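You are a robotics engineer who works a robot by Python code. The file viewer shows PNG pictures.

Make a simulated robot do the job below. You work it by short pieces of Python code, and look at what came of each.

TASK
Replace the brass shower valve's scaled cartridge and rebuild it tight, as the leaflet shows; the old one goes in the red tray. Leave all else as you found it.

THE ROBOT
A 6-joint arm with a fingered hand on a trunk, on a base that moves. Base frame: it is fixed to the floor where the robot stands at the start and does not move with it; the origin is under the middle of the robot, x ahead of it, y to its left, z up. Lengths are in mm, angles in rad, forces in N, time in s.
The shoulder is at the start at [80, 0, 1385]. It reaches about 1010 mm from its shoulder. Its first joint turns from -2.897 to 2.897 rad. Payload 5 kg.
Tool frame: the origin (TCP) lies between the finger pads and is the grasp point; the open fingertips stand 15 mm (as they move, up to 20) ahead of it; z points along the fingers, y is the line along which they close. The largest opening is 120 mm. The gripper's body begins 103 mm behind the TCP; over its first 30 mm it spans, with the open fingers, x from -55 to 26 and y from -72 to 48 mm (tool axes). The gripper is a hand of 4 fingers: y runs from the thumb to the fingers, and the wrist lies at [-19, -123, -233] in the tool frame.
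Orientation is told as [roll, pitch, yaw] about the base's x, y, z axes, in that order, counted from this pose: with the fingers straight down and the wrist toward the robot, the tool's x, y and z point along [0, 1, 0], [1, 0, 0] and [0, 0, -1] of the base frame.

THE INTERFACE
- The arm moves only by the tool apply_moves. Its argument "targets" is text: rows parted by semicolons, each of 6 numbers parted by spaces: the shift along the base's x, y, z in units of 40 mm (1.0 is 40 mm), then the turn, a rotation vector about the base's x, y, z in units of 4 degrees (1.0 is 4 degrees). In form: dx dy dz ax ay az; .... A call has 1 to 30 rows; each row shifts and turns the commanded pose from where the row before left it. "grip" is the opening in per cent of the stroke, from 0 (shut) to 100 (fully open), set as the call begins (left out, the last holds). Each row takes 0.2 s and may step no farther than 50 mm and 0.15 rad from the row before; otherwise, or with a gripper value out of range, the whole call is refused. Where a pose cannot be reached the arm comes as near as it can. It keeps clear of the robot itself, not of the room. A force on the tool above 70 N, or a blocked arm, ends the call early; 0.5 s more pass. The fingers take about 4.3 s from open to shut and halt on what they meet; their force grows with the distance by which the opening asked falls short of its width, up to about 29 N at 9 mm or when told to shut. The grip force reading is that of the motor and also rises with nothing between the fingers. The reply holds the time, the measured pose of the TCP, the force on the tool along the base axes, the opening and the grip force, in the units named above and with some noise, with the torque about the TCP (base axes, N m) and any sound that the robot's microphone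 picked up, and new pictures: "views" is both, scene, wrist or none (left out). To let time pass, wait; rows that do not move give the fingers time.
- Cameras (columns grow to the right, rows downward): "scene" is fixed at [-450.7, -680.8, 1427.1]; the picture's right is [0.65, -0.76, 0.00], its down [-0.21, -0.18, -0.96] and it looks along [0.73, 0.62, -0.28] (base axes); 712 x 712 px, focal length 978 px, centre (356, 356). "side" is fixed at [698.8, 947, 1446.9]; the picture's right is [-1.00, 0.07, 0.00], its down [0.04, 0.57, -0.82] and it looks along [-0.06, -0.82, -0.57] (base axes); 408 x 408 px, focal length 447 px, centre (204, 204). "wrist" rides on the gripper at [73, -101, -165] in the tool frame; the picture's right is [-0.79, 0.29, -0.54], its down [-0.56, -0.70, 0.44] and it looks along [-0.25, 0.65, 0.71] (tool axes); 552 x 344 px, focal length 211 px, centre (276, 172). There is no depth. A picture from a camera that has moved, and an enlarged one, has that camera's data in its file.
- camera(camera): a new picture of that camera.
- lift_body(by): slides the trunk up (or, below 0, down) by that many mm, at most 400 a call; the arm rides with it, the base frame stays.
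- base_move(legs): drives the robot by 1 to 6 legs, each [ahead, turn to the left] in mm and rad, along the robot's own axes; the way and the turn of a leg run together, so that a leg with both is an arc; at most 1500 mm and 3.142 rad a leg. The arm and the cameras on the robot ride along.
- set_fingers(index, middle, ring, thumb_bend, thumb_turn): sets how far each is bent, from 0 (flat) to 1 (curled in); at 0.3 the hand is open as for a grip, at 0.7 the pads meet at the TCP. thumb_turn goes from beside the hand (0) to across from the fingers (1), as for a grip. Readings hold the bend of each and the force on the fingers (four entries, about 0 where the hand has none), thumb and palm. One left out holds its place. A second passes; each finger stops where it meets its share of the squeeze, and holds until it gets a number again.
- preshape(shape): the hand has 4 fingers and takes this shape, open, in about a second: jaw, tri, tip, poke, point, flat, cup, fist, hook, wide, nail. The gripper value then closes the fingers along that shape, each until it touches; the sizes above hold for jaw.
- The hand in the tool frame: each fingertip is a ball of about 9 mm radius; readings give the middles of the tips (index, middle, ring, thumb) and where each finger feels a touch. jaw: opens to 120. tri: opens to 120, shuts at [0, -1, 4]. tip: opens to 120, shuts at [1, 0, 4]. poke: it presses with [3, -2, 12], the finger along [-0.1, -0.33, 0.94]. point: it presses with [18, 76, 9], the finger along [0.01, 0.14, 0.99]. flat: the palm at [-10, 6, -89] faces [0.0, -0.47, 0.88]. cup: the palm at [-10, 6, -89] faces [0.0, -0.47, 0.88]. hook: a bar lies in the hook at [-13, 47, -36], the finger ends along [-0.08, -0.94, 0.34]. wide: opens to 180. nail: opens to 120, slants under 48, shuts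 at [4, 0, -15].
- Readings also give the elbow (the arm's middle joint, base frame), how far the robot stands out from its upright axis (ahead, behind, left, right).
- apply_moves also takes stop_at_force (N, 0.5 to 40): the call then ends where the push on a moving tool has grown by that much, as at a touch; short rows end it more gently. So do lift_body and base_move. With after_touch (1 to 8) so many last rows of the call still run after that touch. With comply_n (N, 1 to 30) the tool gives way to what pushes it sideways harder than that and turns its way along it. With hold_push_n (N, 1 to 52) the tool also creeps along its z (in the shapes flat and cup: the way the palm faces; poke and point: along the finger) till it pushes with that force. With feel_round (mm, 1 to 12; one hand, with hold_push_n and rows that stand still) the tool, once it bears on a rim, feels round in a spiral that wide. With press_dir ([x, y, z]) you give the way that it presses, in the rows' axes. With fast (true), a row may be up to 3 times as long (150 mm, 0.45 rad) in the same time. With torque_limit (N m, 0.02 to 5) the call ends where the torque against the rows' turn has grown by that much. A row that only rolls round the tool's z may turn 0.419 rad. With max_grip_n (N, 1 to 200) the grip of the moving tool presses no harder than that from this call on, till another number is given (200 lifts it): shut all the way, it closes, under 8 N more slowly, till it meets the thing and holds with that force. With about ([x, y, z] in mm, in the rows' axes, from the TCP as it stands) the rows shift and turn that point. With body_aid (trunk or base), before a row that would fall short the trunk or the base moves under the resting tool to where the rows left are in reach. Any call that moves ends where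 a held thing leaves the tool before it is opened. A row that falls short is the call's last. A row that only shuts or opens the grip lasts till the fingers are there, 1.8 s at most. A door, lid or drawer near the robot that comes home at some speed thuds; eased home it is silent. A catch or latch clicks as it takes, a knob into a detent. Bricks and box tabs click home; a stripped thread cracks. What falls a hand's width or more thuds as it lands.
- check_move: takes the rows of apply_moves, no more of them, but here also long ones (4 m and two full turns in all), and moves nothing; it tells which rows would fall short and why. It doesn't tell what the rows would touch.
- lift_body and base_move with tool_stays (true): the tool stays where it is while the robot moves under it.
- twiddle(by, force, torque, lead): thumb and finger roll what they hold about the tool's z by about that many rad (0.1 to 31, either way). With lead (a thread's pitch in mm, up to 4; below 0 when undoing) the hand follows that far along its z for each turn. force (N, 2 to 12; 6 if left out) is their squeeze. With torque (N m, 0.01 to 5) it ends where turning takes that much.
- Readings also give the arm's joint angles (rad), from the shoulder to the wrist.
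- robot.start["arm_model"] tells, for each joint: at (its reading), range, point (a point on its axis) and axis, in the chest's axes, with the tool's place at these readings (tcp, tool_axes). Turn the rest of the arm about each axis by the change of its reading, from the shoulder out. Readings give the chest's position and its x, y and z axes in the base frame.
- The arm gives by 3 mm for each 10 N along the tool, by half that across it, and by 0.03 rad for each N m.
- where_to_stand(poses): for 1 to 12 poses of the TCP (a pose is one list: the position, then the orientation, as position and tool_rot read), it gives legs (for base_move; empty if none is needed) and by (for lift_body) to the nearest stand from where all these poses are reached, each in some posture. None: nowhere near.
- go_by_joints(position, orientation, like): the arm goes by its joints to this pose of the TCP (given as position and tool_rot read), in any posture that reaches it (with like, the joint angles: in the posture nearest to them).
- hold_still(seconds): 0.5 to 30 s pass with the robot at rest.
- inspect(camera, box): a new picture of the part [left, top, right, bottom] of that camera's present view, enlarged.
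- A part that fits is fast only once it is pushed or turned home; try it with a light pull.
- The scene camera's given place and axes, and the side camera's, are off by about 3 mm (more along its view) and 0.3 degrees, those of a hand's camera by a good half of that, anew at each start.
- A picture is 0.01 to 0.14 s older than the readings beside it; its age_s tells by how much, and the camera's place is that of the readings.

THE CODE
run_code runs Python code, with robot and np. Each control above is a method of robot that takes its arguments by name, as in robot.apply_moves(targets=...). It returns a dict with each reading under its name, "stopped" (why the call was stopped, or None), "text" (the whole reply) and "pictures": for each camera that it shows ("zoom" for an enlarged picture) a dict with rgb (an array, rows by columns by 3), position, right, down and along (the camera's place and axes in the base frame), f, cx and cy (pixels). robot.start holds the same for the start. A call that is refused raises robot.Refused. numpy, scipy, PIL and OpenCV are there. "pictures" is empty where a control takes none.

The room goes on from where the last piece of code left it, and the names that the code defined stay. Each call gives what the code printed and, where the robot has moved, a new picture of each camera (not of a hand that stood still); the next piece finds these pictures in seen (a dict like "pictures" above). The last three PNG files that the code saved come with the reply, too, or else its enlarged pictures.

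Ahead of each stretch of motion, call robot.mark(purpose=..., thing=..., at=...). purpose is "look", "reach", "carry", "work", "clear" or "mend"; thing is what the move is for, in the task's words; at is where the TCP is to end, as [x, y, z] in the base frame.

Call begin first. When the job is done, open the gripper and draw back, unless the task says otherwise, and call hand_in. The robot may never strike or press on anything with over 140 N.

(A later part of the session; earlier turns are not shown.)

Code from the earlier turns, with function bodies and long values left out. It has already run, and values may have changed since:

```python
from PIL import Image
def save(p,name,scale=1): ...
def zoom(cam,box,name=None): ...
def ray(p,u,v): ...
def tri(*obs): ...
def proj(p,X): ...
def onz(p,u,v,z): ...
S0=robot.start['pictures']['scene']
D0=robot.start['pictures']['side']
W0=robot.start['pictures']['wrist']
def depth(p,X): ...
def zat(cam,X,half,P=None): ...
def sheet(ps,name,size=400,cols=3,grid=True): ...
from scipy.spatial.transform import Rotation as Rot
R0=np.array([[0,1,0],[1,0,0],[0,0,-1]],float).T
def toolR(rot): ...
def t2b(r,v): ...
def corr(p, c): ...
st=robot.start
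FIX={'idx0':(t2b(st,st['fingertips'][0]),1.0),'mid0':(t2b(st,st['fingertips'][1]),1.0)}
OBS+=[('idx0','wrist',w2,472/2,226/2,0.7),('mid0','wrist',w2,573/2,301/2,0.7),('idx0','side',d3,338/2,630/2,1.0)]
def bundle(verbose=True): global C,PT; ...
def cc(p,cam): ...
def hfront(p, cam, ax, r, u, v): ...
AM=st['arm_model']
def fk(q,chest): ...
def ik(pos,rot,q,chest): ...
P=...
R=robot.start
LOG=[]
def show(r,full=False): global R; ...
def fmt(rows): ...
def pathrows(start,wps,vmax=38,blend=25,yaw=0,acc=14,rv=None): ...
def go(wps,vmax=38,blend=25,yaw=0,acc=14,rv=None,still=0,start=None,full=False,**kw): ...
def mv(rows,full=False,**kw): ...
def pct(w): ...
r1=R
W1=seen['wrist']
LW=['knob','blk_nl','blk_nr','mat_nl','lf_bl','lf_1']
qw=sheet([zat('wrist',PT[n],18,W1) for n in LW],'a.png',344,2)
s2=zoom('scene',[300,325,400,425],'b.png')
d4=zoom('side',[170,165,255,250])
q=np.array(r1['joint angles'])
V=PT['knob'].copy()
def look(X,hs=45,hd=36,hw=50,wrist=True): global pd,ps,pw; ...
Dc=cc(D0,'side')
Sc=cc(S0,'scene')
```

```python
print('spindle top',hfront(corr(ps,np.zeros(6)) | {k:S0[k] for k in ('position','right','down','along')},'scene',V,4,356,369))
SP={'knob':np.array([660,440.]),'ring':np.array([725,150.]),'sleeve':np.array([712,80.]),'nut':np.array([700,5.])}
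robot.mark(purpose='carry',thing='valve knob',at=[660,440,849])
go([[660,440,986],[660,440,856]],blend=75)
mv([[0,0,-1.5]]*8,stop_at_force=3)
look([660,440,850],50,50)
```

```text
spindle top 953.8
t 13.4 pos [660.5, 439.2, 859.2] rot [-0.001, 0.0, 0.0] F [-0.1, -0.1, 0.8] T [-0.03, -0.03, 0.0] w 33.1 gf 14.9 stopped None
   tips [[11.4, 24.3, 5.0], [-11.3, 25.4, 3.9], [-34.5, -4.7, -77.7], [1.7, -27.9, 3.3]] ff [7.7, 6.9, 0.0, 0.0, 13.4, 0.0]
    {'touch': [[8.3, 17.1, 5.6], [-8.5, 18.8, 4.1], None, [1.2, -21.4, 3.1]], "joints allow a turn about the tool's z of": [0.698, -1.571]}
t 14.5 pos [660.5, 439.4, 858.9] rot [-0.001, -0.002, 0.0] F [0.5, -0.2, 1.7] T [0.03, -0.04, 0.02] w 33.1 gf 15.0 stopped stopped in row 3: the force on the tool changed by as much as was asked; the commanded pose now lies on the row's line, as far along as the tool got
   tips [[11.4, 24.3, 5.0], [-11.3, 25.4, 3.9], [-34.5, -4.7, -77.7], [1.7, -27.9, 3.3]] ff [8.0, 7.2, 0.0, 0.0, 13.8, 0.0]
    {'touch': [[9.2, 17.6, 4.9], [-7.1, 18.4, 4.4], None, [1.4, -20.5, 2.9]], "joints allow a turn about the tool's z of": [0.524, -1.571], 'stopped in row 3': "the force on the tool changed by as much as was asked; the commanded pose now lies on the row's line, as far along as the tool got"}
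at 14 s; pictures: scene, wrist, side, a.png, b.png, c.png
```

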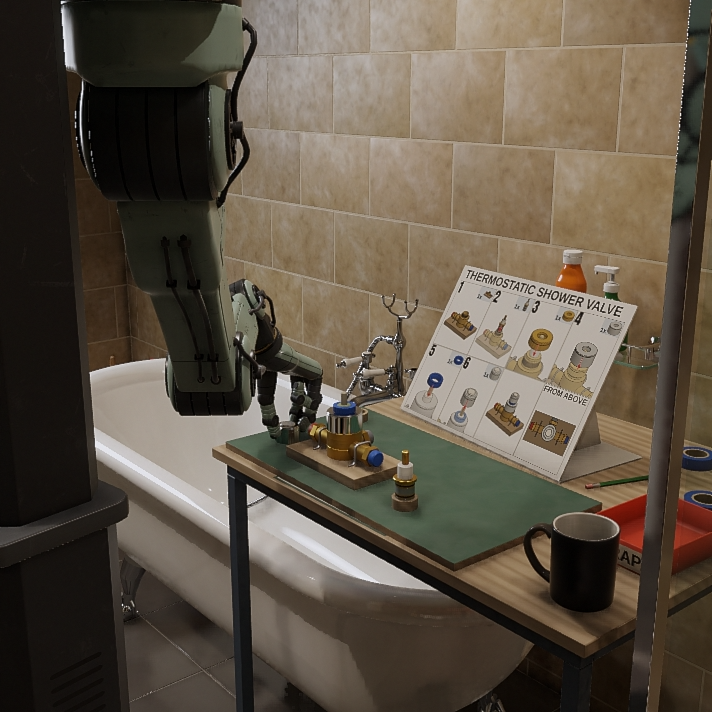

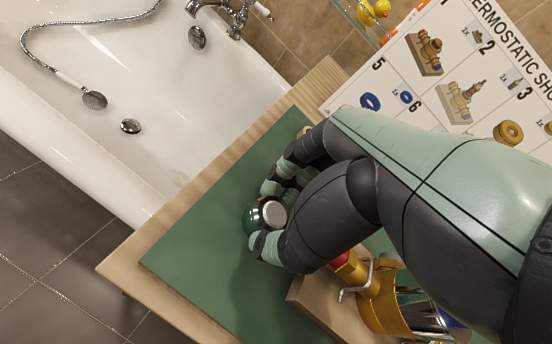

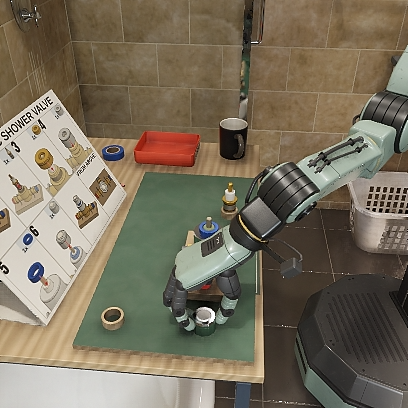

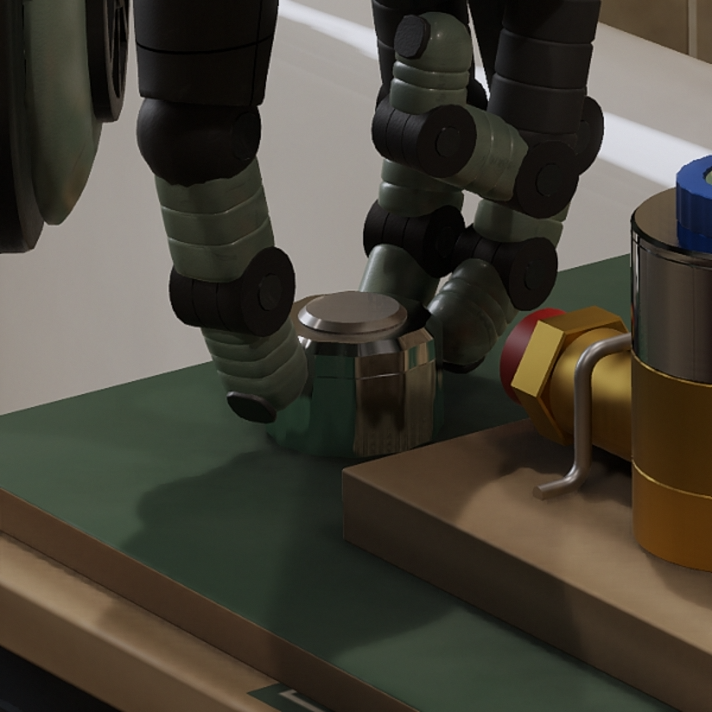

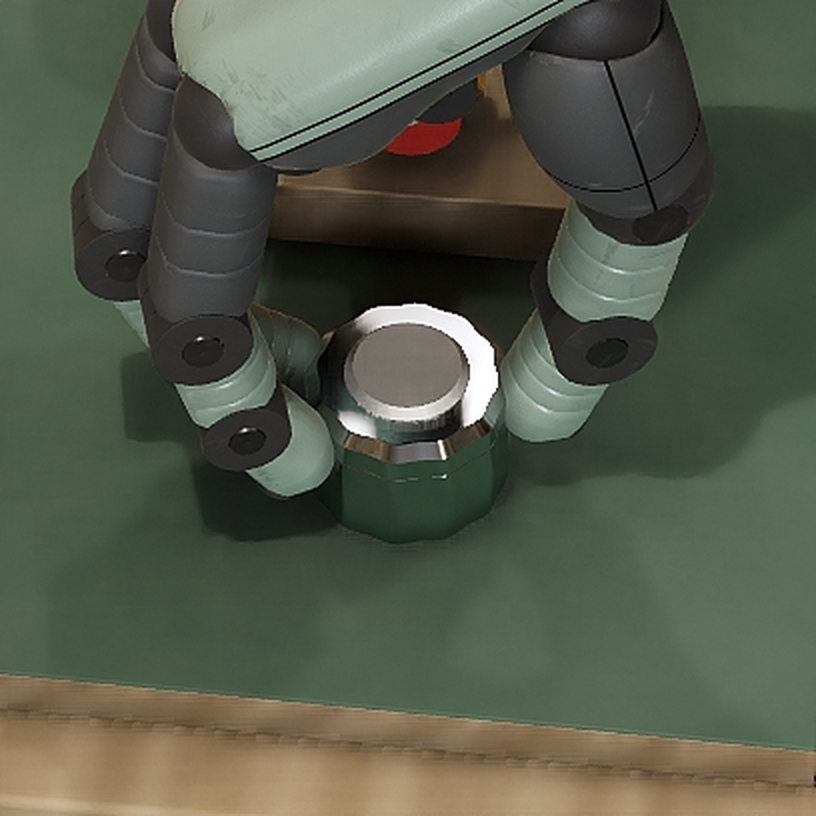

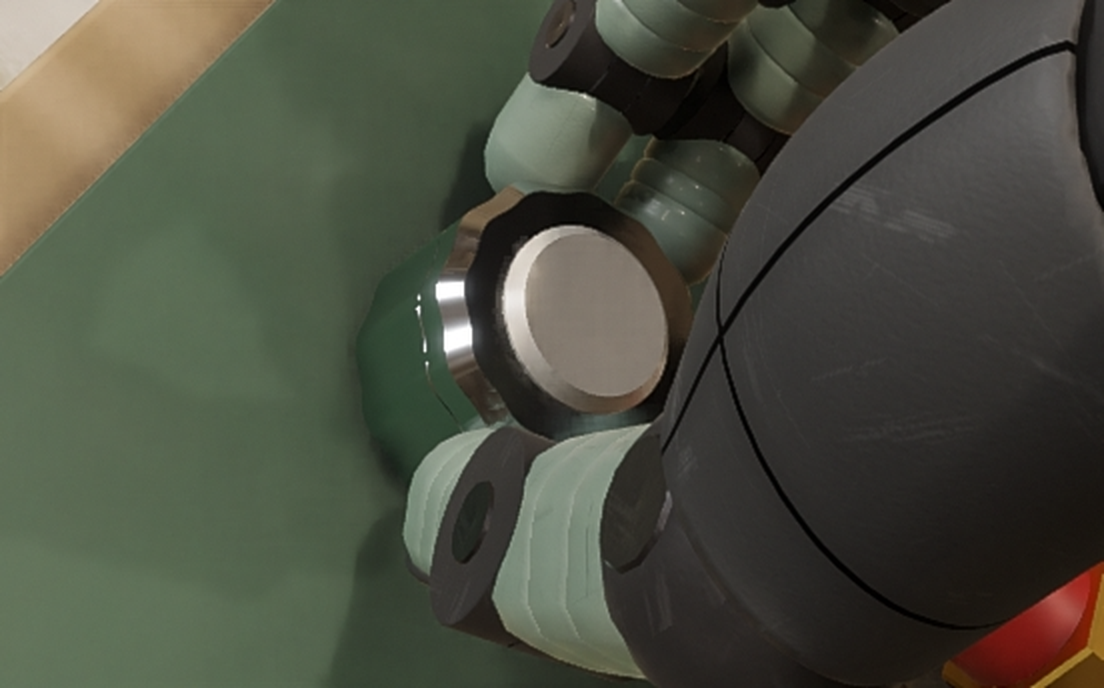

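```python
print(tri((ps,353,308),(pd,406,365),(pw,595,314)))
print(LOG[-2]['text']);print(LOG[-1]['text'])
s=zoom('scene',[220,330,360,470],'a.png')
```

```text
(array([660.57 , 440.489, 861.673]), [0.24, 0.65, 0.65])
time_s: 13.4
position: [660.5, 439.2, 859.2]
tool_rot: [-0.001, 0.0, 0.0]
contact_force: [-0.1, -0.1, 0.8]
ft_torque: [-0.03, -0.03, 0.0]
width: 33.1
gripper_force: 14.9
shape: tri
bend: [0.6, 0.6, 1.0, 0.58, 1.0]
finger forces: [7.7, 6.9, 0.0, 0.0, 13.4, 0.0]
fingertips: [[11.4, 24.3, 5.0], [-11.3, 25.4, 3.9], [-34.5, -4.7, -77.7], [1.7, -27.9, 3.3]]
touch: [[8.3, 17.1, 5.6], [-8.5, 18.8, 4.1], -, [1.2, -21.4, 3.1]]
joint angles: [-0.742, 0.654, 0.0, 1.042, -0.447, -1.225, 0.794]
elbow: [281.7, 188.6, 1083.5]
joints allow a turn about the tool's z of: [0.698, -1.571]
trunk travel left (down, up): [-664.0, 176.0]
robot x, y, heading: [-3.2, -1.2, -0.003]
stands out: [732.0, 296.0, 530.0, 338.0]
chest position: [-0.2, -0.6, 1385.8]
chest axes: [[1.0, 0.0, 0.0001], [0.0, 1.0, 0.0], [-0.0001, 0.0, 1.0]]
time_s: 14.5
position: [660.5, 439.4, 858.9]
tool_rot: [-0.001, -0.002, 0.0]
contact_force: [0.5, -0.2, 1.7]
ft_torque: [0.03, -0.04, 0.02]
width: 33.1
gripper_force: 15.0
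shape: tri
bend: [0.6, 0.6, 1.0, 0.58, 1.0]
finger forces: [8.0, 7.2, 0.0, 0.0, 13.8, 0.0]
fingertips: [[11.4, 24.3, 5.0], [-11.3, 25.4, 3.9], [-34.5, -4.7, -77.7], [1.7, -27.9, 3.3]]
touch: [[9.2, 17.6, 4.9], [-7.1, 18.4, 4.4], -, [1.4, -20.5, 2.9]]
joint angles: [-0.744, 0.654, 0.0, 1.042, -0.447, -1.223, 0.794]
elbow: [281.7, 188.6, 1083.5]
joints allow a turn about the tool's z of: [0.524, -1.571]
trunk travel left (down, up): [-664.0, 176.0]
robot x, y, heading: [-3.2, -1.2, -0.003]
stands out: [732.0, 296.0, 530.0, 338.0]
chest position: [-0.3, -0.7, 1385.8]
chest axes: [[1.0, 0.0, 0.0002], [0.0, 1.0, 0.0], [-0.0002, 0.0, 1.0]]
stopped in row 3: the force on the tool changed by as much as was asked; the commanded pose now lies on the row's line, as far along as the tool got
at 14 s; pictures: a.png
```

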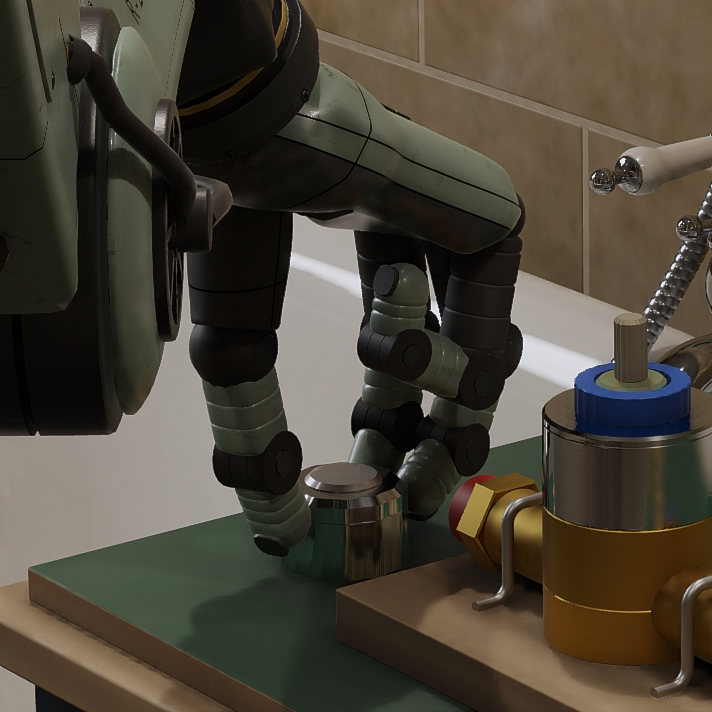

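```python
for t in R['fingertips']:
    X=t2b(R,t);print(X,proj(ps,X),proj(pd,X),proj(pw,X))
ps_=cc(zat('scene',[640,292,955],50,Sc),'scene');pd_=cc(zat('side',[640,292,955],42,Dc),'side')
print(tri((ps_,356,201),(pd_,411/2,255/2)))
r=LOG[-3]
for t in r['fingertips']:
    X=t2b(r,t);print(X,proj(ps_,X),2*proj(pd_,X))
for r in LOG: print(r['position'],r['chest position'],fk(np.array(r['joint angles']),np.array(r['chest position']))[0])
Image.new('RGB',(8,8)).save('a.png')
```

```text
[684.81  450.795 853.937] [393.398 301.96 ] [291.361 439.184] [561.809 159.73 ]
[685.908 428.096 855.062] [463.705 317.253] [280.954 350.233] [687.898 231.314]
[655.645 404.978 936.625] [439.563  42.846] [417.739 -19.514] [1263.87   310.337]
[632.607 441.097 855.543] [267.834 361.117] [540.314 382.726] [505.216 515.645]
(array([639.818, 292.287, 991.396]), [0.1, 0.1])
[663.6   304.195 980.889] [387.401 212.691] [286.981 344.596]
[664.7   281.496 982.011] [467.764 226.111] [273.858 269.115]
[ 634.6    258.378 1063.634] [457.829 -89.844] [ 428.026 -179.941]
[611.2   293.097 983.2  ] [265.685 264.959] [565.13  287.813]
[473.0, 536.0, 1010.3] [-0.8, 1.1, 1384.8] [ 472.77   536.008 1009.041]
[642.2, 294.0, 999.1] [-0.8, 1.0, 1384.8] [ 641.375  294.204 1000.083]
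[639.6, 291.6, 952.3] [-0.7, 1.0, 1384.8] [639.297 292.832 953.162]
[639.8, 291.4, 952.1] [1.5, -0.3, 1385.5] [640.576 291.898 953.549]
[639.0, 292.8, 959.5] [1.2, -0.1, 1385.6] [640.548 292.279 960.548]
[639.3, 292.8, 985.9] [0.1, -0.5, 1385.8] [638.939 291.898 987.501]
[660.5, 439.2, 859.2] [-0.2, -0.6, 1385.8] [659.71  437.821 857.306]
[660.5, 439.4, 858.9] [-0.3, -0.7, 1385.8] [659.041 439.252 857.5  ]
at 14 s; pictures: a.png
```

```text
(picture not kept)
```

```python
import os
fs=sorted(os.listdir('.'));print([f for f in fs if 'zoom' not in f])
for r,uv in [(LOG[3],(279.5,210)),(LOG[5],(276,213)),(LOG[7],(273,215))]:
    print(r['position'],r['pictures'].keys())
Wn=cc(seen['wrist'],'wrist')
Rt=toolR(R['tool_rot'])
WT=dict(Wn);WT['position']=Rt.T@(Wn['position']-R['position'])
for k in ('right','down','along'): WT[k]=Rt.T@Wn[k]
print(WT['position'], Rt.T@(seen['wrist']['position']-R['position']))
for z in (-12.4,-9,-5.5): print(z,proj(WT,[0,0,z]))
```

```text
['.link', '.mark', '.new', '.shown', 'a.png', 'b.png', 'c.png', 'now.json', 'pics', 'printed.txt']
[639.8, 291.4, 952.1] dict_keys([])
[639.3, 292.8, 985.9] dict_keys([])
[660.5, 439.4, 858.9] dict_keys([])
[  72.156  -99.524 -159.479] [  73.538 -100.676 -162.275]
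-12.4 [283.63  211.408]
-9 [281.513 212.573]
-5.5 [279.389 213.741]
at 14 s; pictures: none, as the robot has not moved
```

```python
RT0=np.array(AM['tool_axes']).T
CW0=np.array([W0['right'],W0['down'],W0['along']]).T
CAMR=RT0.T@CW0; CAMP=RT0.T@(W0['position']-(np.array(AM['tcp'])+[0,0,1385]))
def pose_from(p):
    Rt=np.array([p['right'],p['down'],p['along']]).T@np.linalg.inv(CAMR)
    Rt=Rot.from_matrix(Rt).as_matrix()
    return np.array(p['position'])-Rt@CAMP,Rt
def here():
    return pose_from(robot.camera(camera='wrist')['pictures']['wrist'])
P0,Ra=pose_from(W0);P1,Rb=pose_from(W1)
FIX['idx0']=(P0+Ra@st['fingertips'][0],0.8);FIX['mid0']=(P0+Ra@st['fingertips'][1],0.8)
for n,i in [('idx1',0),('mid1',1),('th1',3)]: FIX[n]=(P1+Rb@r1['fingertips'][i],0.8)
bundle(False);print(PT['knob'],PT['new'],PT['mat_nl'],C)
V=PT['knob'].copy();NW=PT['new'].copy();MAT=PT['mat_nl'][2];Dc=cc(D0,'side');Sc=cc(S0,'scene')
def show(r,full=False):
    global R,P,RT
    R=r;LOG.append(r);P,RT=here()
    print('t',r['time_s'],'TCP',P.round(1),'rv',Rot.from_matrix(RT@R0.T).as_rotvec().round(3),'read',r['position'],'F',r.get('mean force',r['contact_force']),'T',r['ft_torque'],'w',r['width'],'gf',r['gripper_force'],'stopped',r['stopped'])
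    if full: print(r['text']);return r
    print('   tips',r['fingertips'],'ff',r['finger forces'])
    ex={k:v for k,v in r.items() if k not in robot.start and not k.startswith(('joints allow','stopped','mean force'))}
    if ex: print('   ',ex)
    return r
def go(wps,vmax=38,blend=25,yaw=0,acc=14,rv=None,still=0,pre=0,full=False,**kw):
    rows=[np.zeros(6)]*pre+pathrows(P,wps,vmax,blend,yaw,acc,rv)+[np.zeros(6)]*still
    return show(robot.apply_moves(targets=fmt(rows),**kw),full)
P,RT=here();print(P)
PL={'knob':P.copy()}
robot.mark(purpose='clear',thing='valve knob',at=[P[0],P[1],900])
mv([[0,0,0]],grip=pct(47))
robot.mark(purpose='reach',thing='blue ring',at=[V[0],V[1],936])
go([[P[0],P[1],972],[V[0]+0.5,V[1],972],[V[0]+0.5,V[1],939]],blend=55,rv=[0,-0.03,0])
look([640,292,940],42,36)
```

```text
[640.056 291.349 964.025] [577.548 119.973 917.438] [584.949 514.588 830.712] {'scene': array([-0.881, -0.767,  0.217,  0.001, -0.008, -0.001]), 'side': array([ 0.687,  0.48 ,  0.56 , -0.003,  0.   , -0.002]), 'wrist': array([ 0.217,  2.009,  3.24 , -0.006, -0.003,  0.005])}
[660.402 440.201 856.418]
t 16.0 TCP [660.6 440.5 855.8] rv [ 0.    -0.001  0.001] read [660.8, 439.4, 857.8] F [-0.17, -0.21, 0.61] T [0.03, 0.0, 0.04] w 46.4 gf 0.1 stopped None
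   tips [[12.4, 33.1, 4.1], [-11.1, 32.1, 4.1], [-33.1, -7.9, -66.5], [-0.1, -33.6, 3.5]] ff [0.0, 0.0, 0.0, 0.0, 0.0, 0.0]
t 18.6 TCP [638.1 291.  940. ] rv [ 0.001 -0.027  0.001] read [639.4, 288.7, 941.2] F [-0.5, -0.9, 0.1] T [0.0, 0.0, -0.02] w 46.4 gf 0.1 stopped None
   tips [[12.4, 33.1, 4.1], [-11.1, 32.1, 4.1], [-33.8, -8.1, -66.1], [-0.1, -33.6, 3.5]] ff [0.0, 0.0, 0.1, 0.0, 0.0, 0.0]
at 19 s; pictures: scene, wrist, side, a.png, b.png, c.png
```

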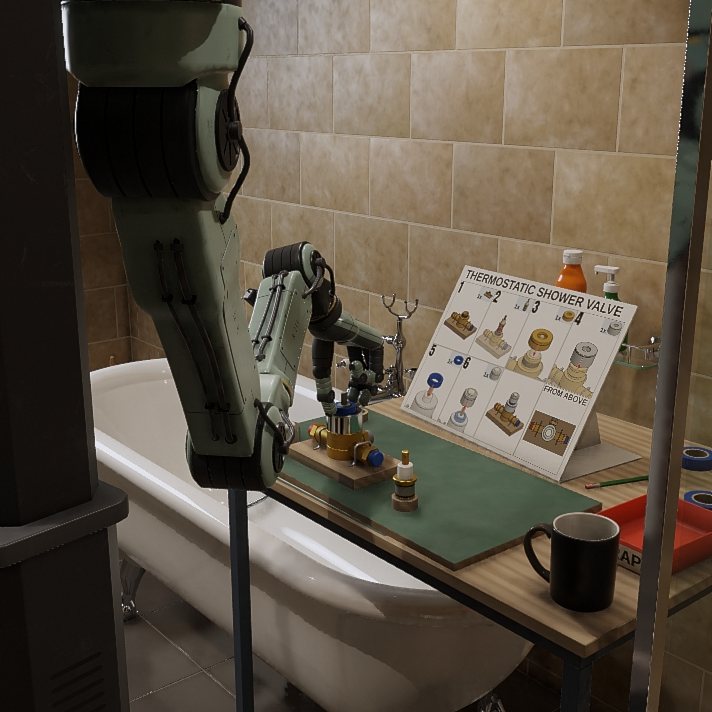

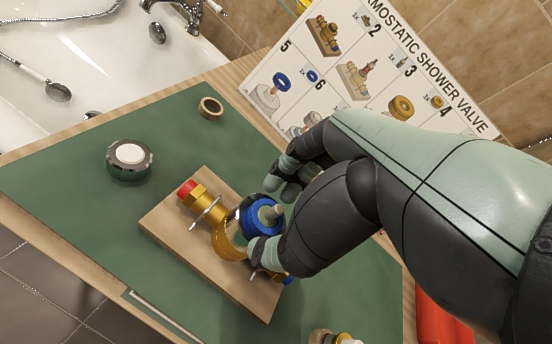

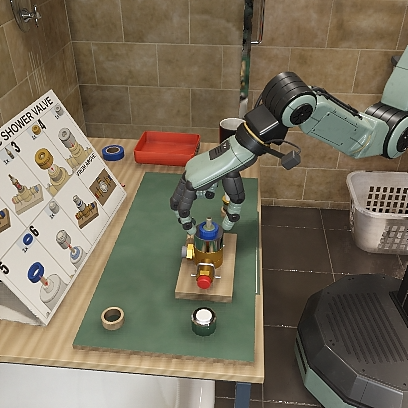

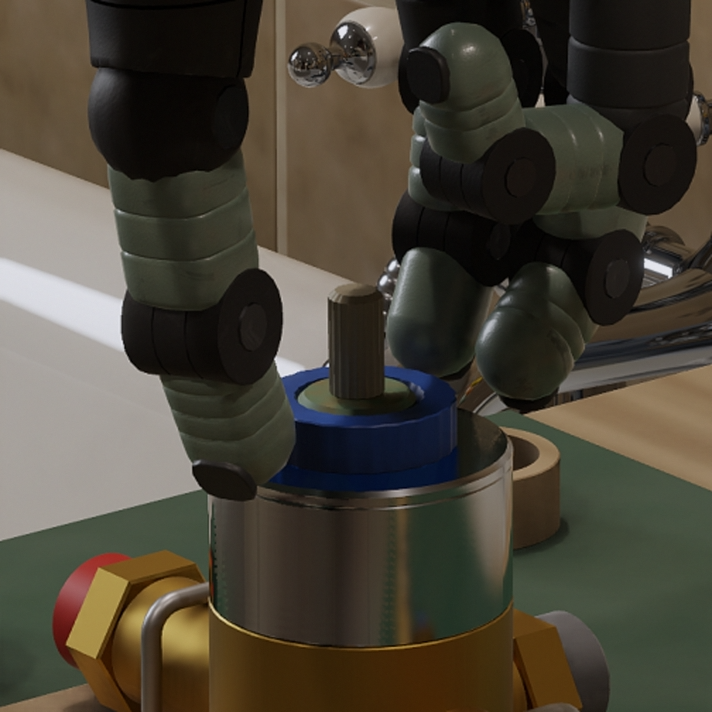

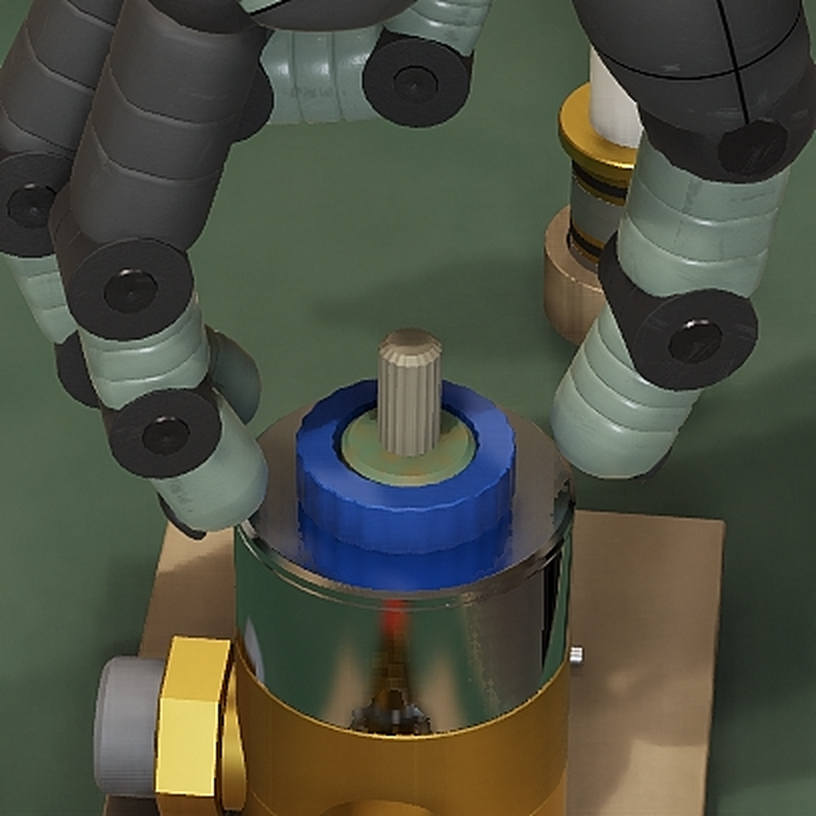

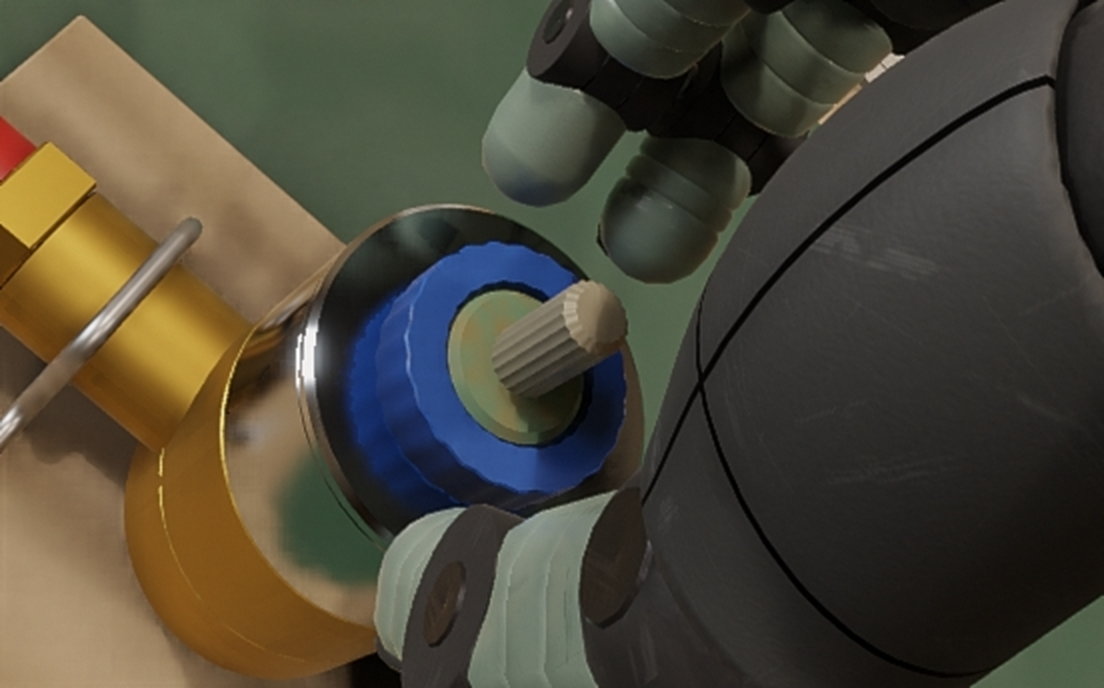

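```python
print('spindle',tri((ps,355,290),(pd,410,343),(pw,601,314)))
print('idx',tri((ps,432,329),(pd,213,479),(pw,536,151)),P+RT@R['fingertips'][0])
print('mid',tri((ps,523,353),(pd,210,383),(pw,657,227)),P+RT@R['fingertips'][1])
print('th',tri((ps,249,438),(pd,605,427)),P+RT@R['fingertips'][3])
def hf(p,ax,r,u,v):
    o,d=ray(p,u,v);ax=np.array(ax)
    a=d[:2]@d[:2];b=2*d[:2]@(o[:2]-ax[:2]);c=(o[:2]-ax[:2])@(o[:2]-ax[:2])-r*r
    t=(-b-np.sqrt(max(b*b-4*a*c,0)))/(2*a)
    return round(float((o+t*d)[2]),1)
print('ring top',hf(ps,V,18,357,424),hf(pd,V,18,405,508),'bottom',hf(ps,V,18,357,474),hf(pd,V,18,403,552))
```

```text
spindle (array([639.261, 292.314, 953.142]), [0.2, 0.43, 0.55])
idx (array([671.89 , 302.254, 934.863]), [0.57, 0.39, 0.95]) [671.287 303.434 936.832]
mid (array([671.378, 278.997, 935.944]), [0.43, 0.96, 1.02]) [670.317 279.933 936.781]
th (array([606.914, 289.737, 933.003]), [0.37, 0.37]) [604.611 290.853 935.59 ]
ring top 933.1 933.2 bottom 923.4 924.0
at 19 s; pictures: none, as the robot has not moved
```

```python
V=np.array([639.7,291.8,964.0])
robot.mark(purpose='reach',thing='blue ring',at=[639.7,291.8,936])
mv([[0.8,0.4,-2],[0.8,0.4,-2]])
mv([[0,0,0]]*2,grip=0,max_grip_n=22)
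look([640,292,940],42,36)
```

```text
t 19.8 TCP [641.5 292.1 935.8] rv [ 0.002 -0.026  0.002] read [642.1, 292.4, 936.6] F [-0.4, 0.2, 0.4] T [0.02, 0.04, -0.02] w 46.8 gf 0.1 stopped None
   tips [[12.4, 33.1, 4.1], [-11.1, 32.1, 4.1], [-33.8, -8.1, -66.1], [-0.1, -33.6, 3.5]] ff [0.1, 0.0, 0.0, 0.0, 1.6, 0.0]
    {'touch': [None, None, None, [-0.3, -29.2, 11.2]]}
t 21.7 TCP [641.7 290.6 937.7] rv [ 0.004 -0.03  -0.   ] read [641.9, 290.7, 937.9] F [1.02, 0.41, 3.14] T [0.05, -0.05, -0.04] w 28.9 gf 21.4 stopped None
   tips [[11.6, 21.7, 6.2], [-12.1, 18.4, 1.8], [-33.1, -6.9, -74.6], [-0.6, -28.3, 3.3]] ff [14.4, 4.6, 0.0, 0.0, 17.2, 0.1]
    {'touch': [[7.6, 25.1, 15.5], [-8.0, 12.3, 4.8], None, [-1.1, -27.0, 10.8]]}
at 22 s; pictures: scene, wrist, side, a.png, b.png, c.png
```

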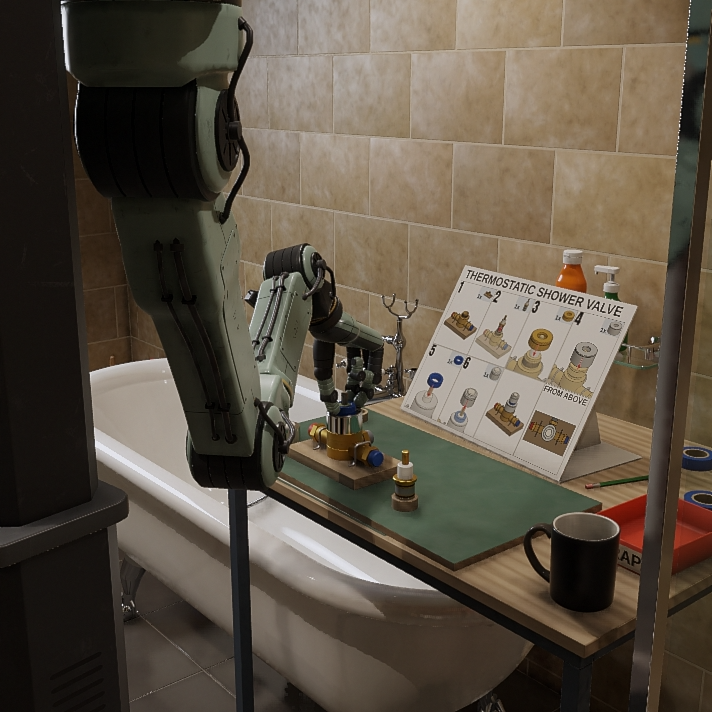

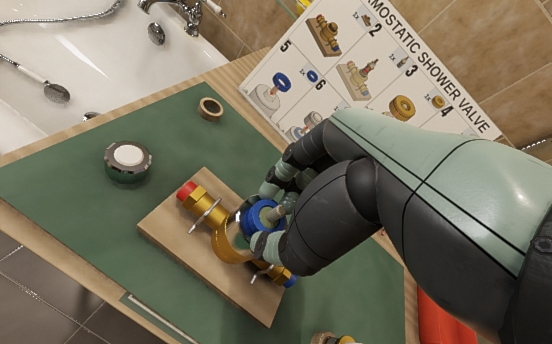

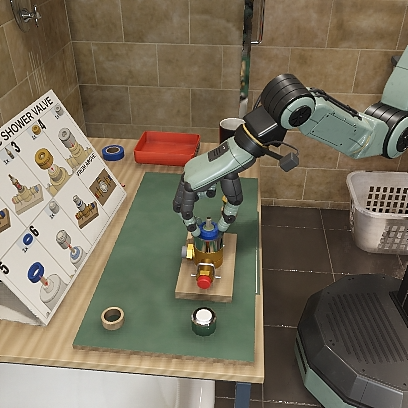

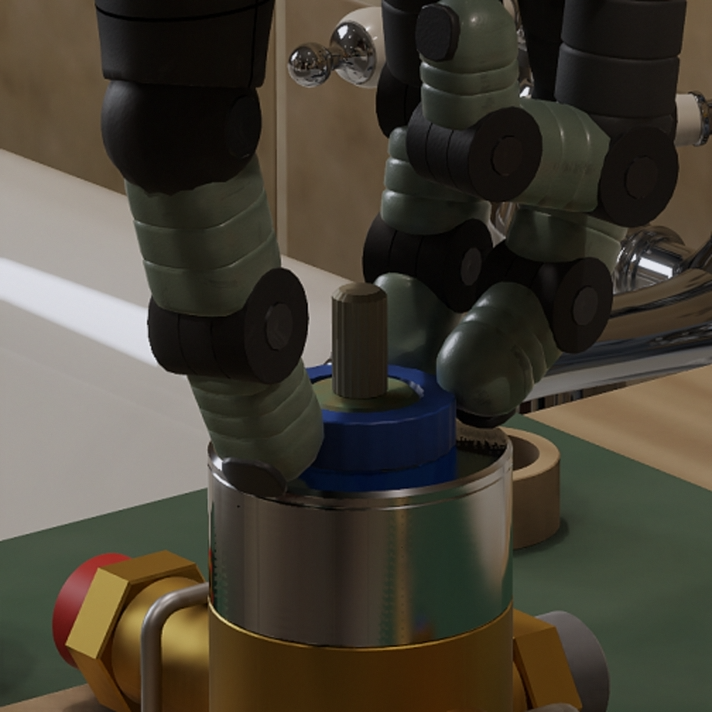

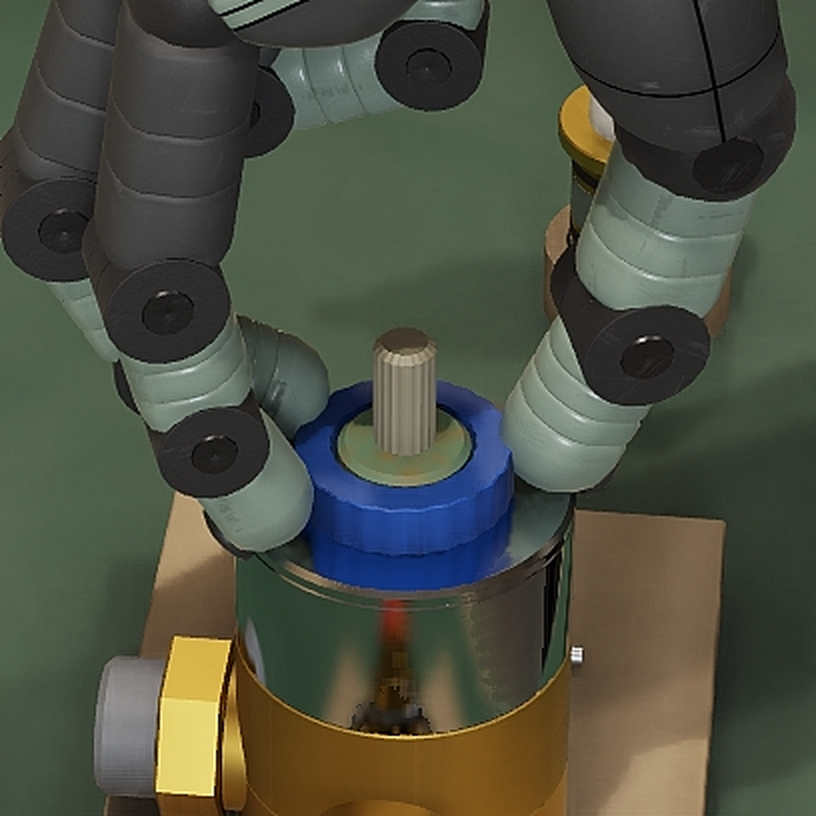

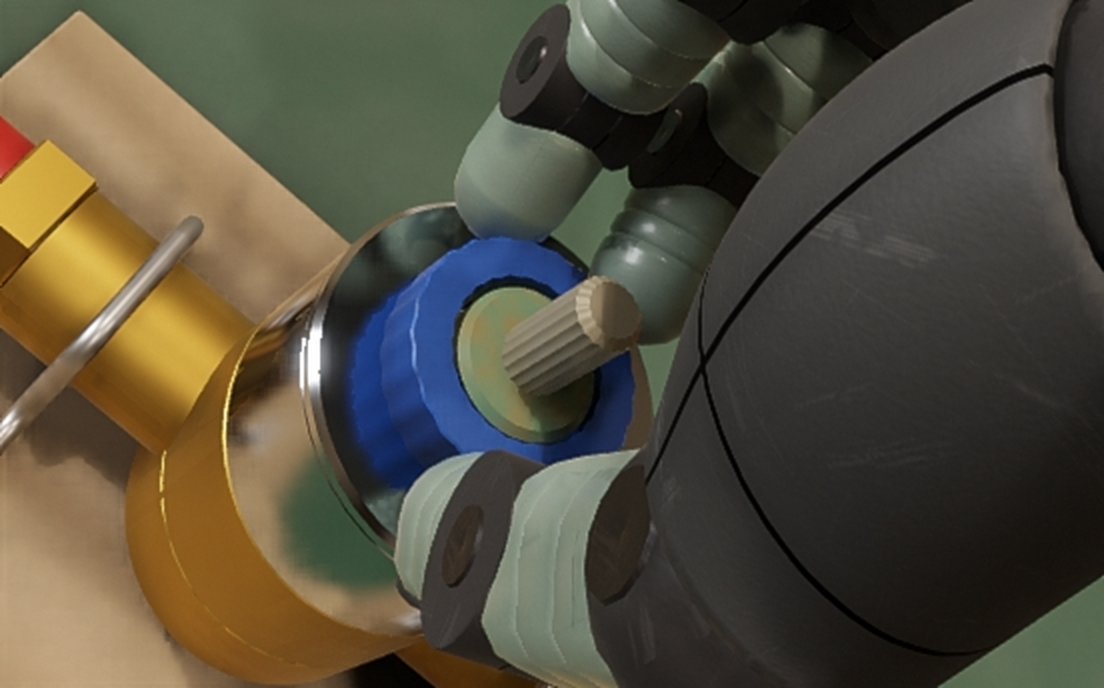

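```python
robot.mark(purpose='work',thing='blue ring',at=[640.5,291.5,975])
mv([[-0.3,0,1.5]]*2+[[0,0,2]]*3,stop_at_force=25)
look([640,292,940],42,36)
```

```text
t 23.0 TCP [640.5 290.9 942.7] rv [ 0.001 -0.028  0.001] read [641.8, 292.1, 943.6] F [0.4, -0.8, 0.3] T [0.03, -0.01, -0.02] w 27.8 gf 21.9 stopped None
   tips [[11.6, 21.7, 6.2], [-11.9, 18.8, 2.1], [-33.0, -5.7, -77.8], [-0.8, -27.3, 2.9]] ff [13.7, 5.0, 0.0, 0.0, 17.2, 0.0]
    {'touch': [[7.8, 23.9, 16.4], [-7.6, 13.6, 4.7], None, [-2.1, -26.8, 10.9]], 'heard': 'pop'}
at 23 s; pictures: scene, wrist, side, a.png, b.png, c.png
```

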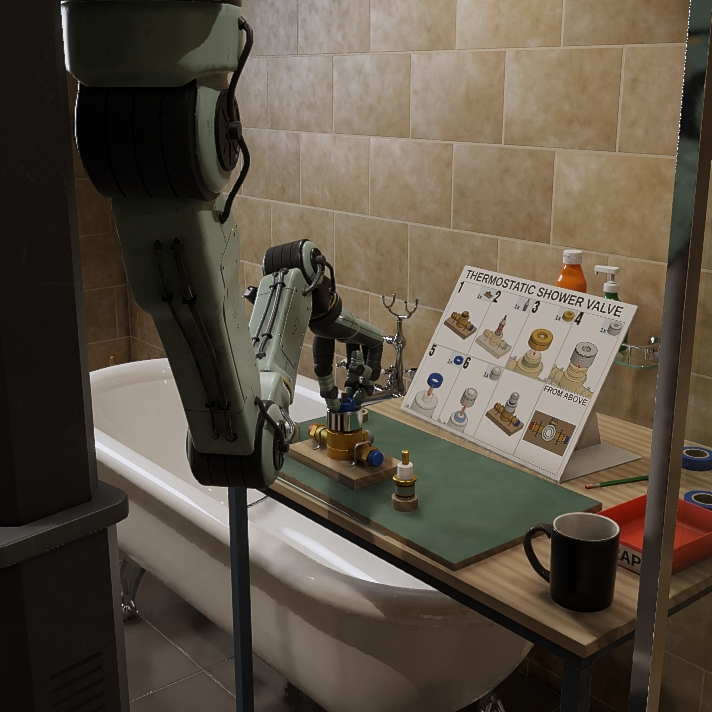

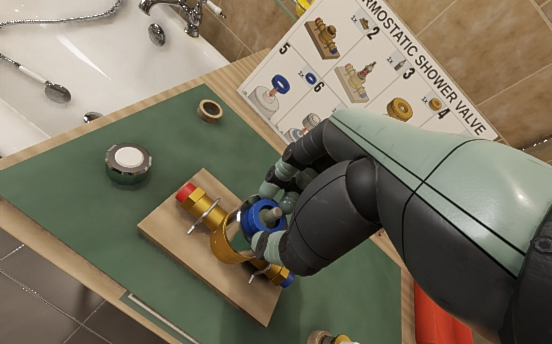

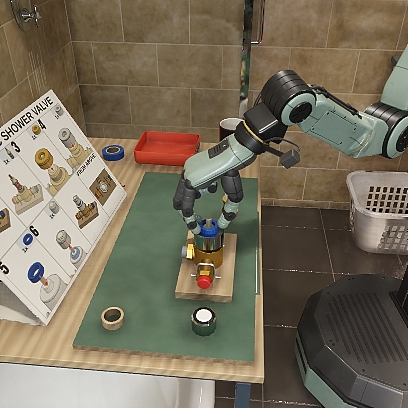

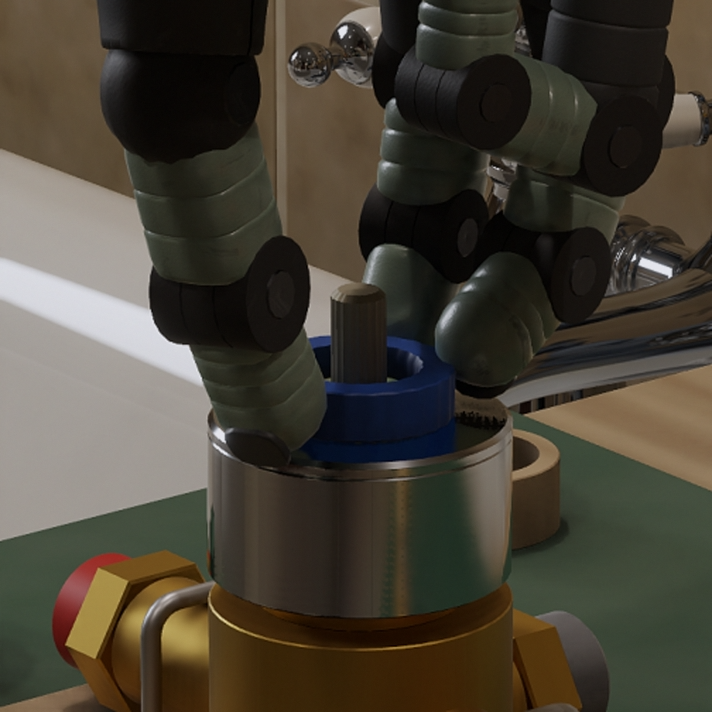

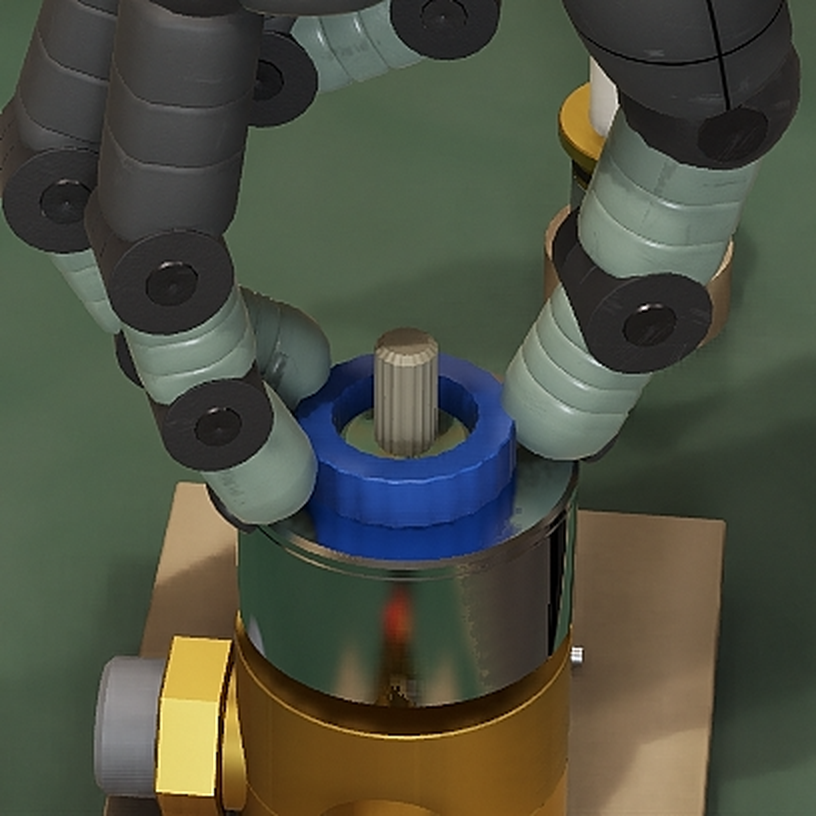

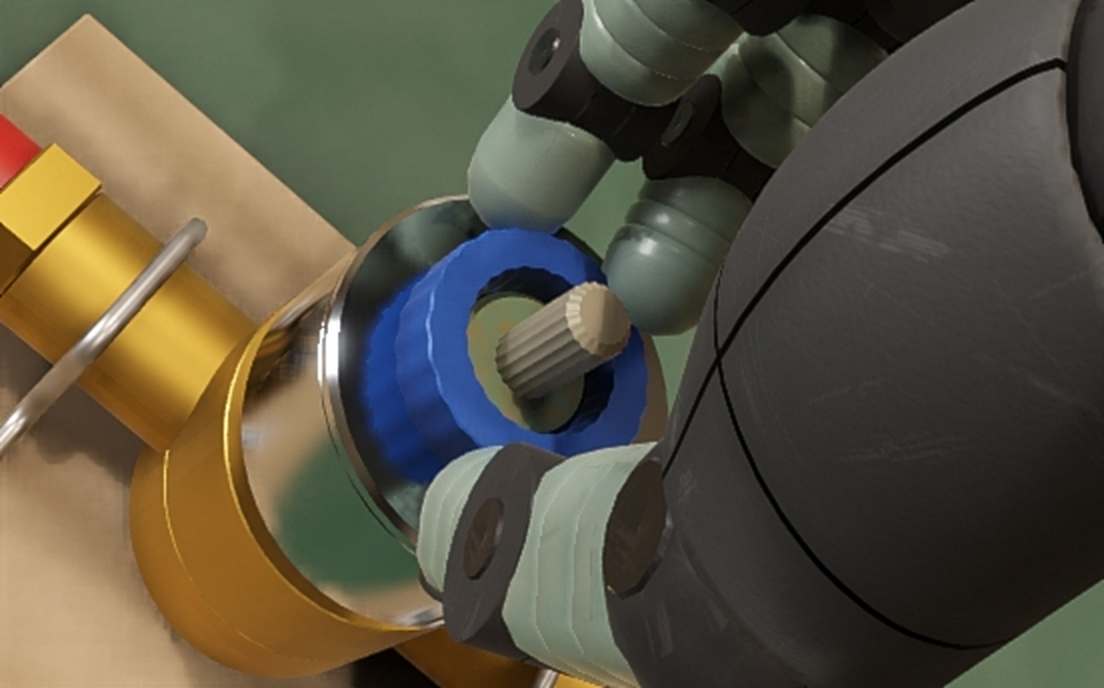

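```python
robot.mark(purpose='mend',thing='blue ring',at=[640,291.5,939])
mv([[-0.2,0.2,-2.2],[-0.2,0.2,-2.2]])
```

```text
t 23.7 TCP [640.2 290.4 939.1] rv [ 0.001 -0.027  0.003] read [641.6, 292.4, 939.3] F [0.9, -1.0, 0.1] T [-0.02, -0.02, 0.01] w 28.3 gf 22.9 stopped None
   tips [[11.6, 21.7, 6.2], [-11.9, 18.8, 2.1], [-33.0, -5.7, -77.8], [-0.8, -27.3, 2.9]] ff [13.6, 5.8, 0.0, 0.1, 17.1, 0.1]
    {'touch': [[8.2, 24.3, 15.6], [-8.8, 14.7, 4.7], None, [-3.4, -26.7, 11.2]]}
at 24 s; pictures: scene, wrist, side
```

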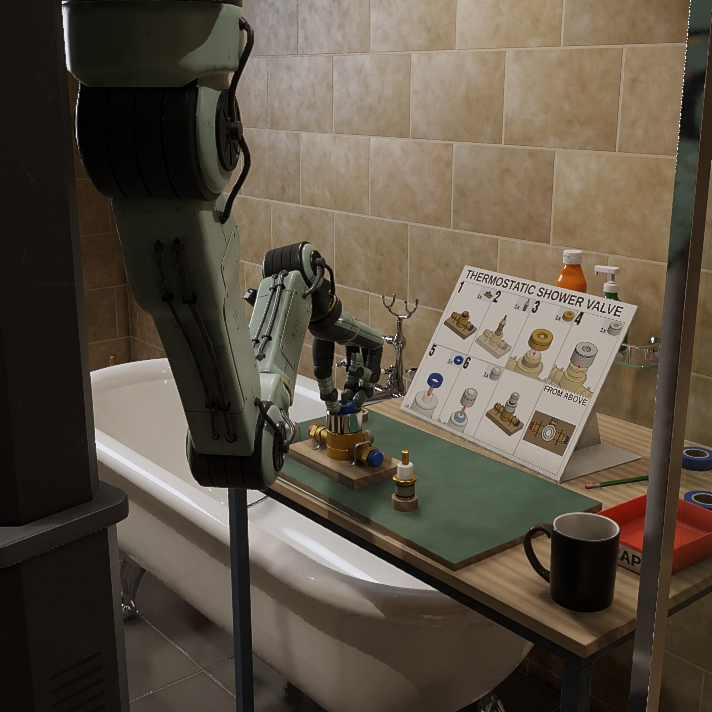

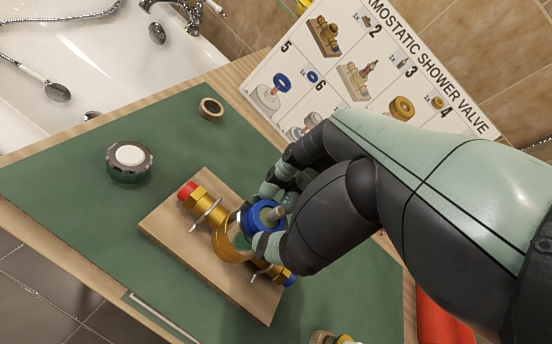

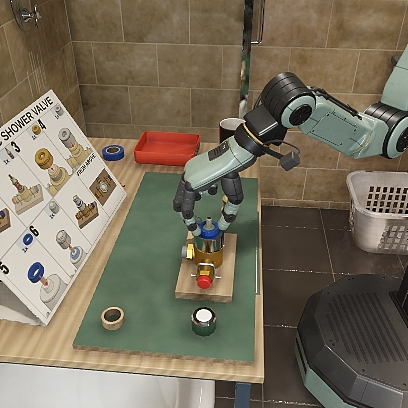

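```python
mv([[0,0,0]],grip=pct(35))
look([640,292,935],36,30)
```

```text
t 24.6 TCP [639.1 292.  939.3] rv [ 0.001 -0.027  0.004] read [640.0, 291.4, 940.6] F [0.56, -0.78, 0.33] T [-0.02, 0.01, -0.03] w 35.1 gf 0.0 stopped None
   tips [[11.0, 26.2, 5.2], [-11.0, 26.8, 5.1], [-32.0, -9.2, -66.1], [0.8, -27.9, 3.6]] ff [0.0, 0.1, 0.1, 0.1, 0.1, 0.0]
at 25 s; pictures: scene, wrist, side, a.png, b.png, c.png
```

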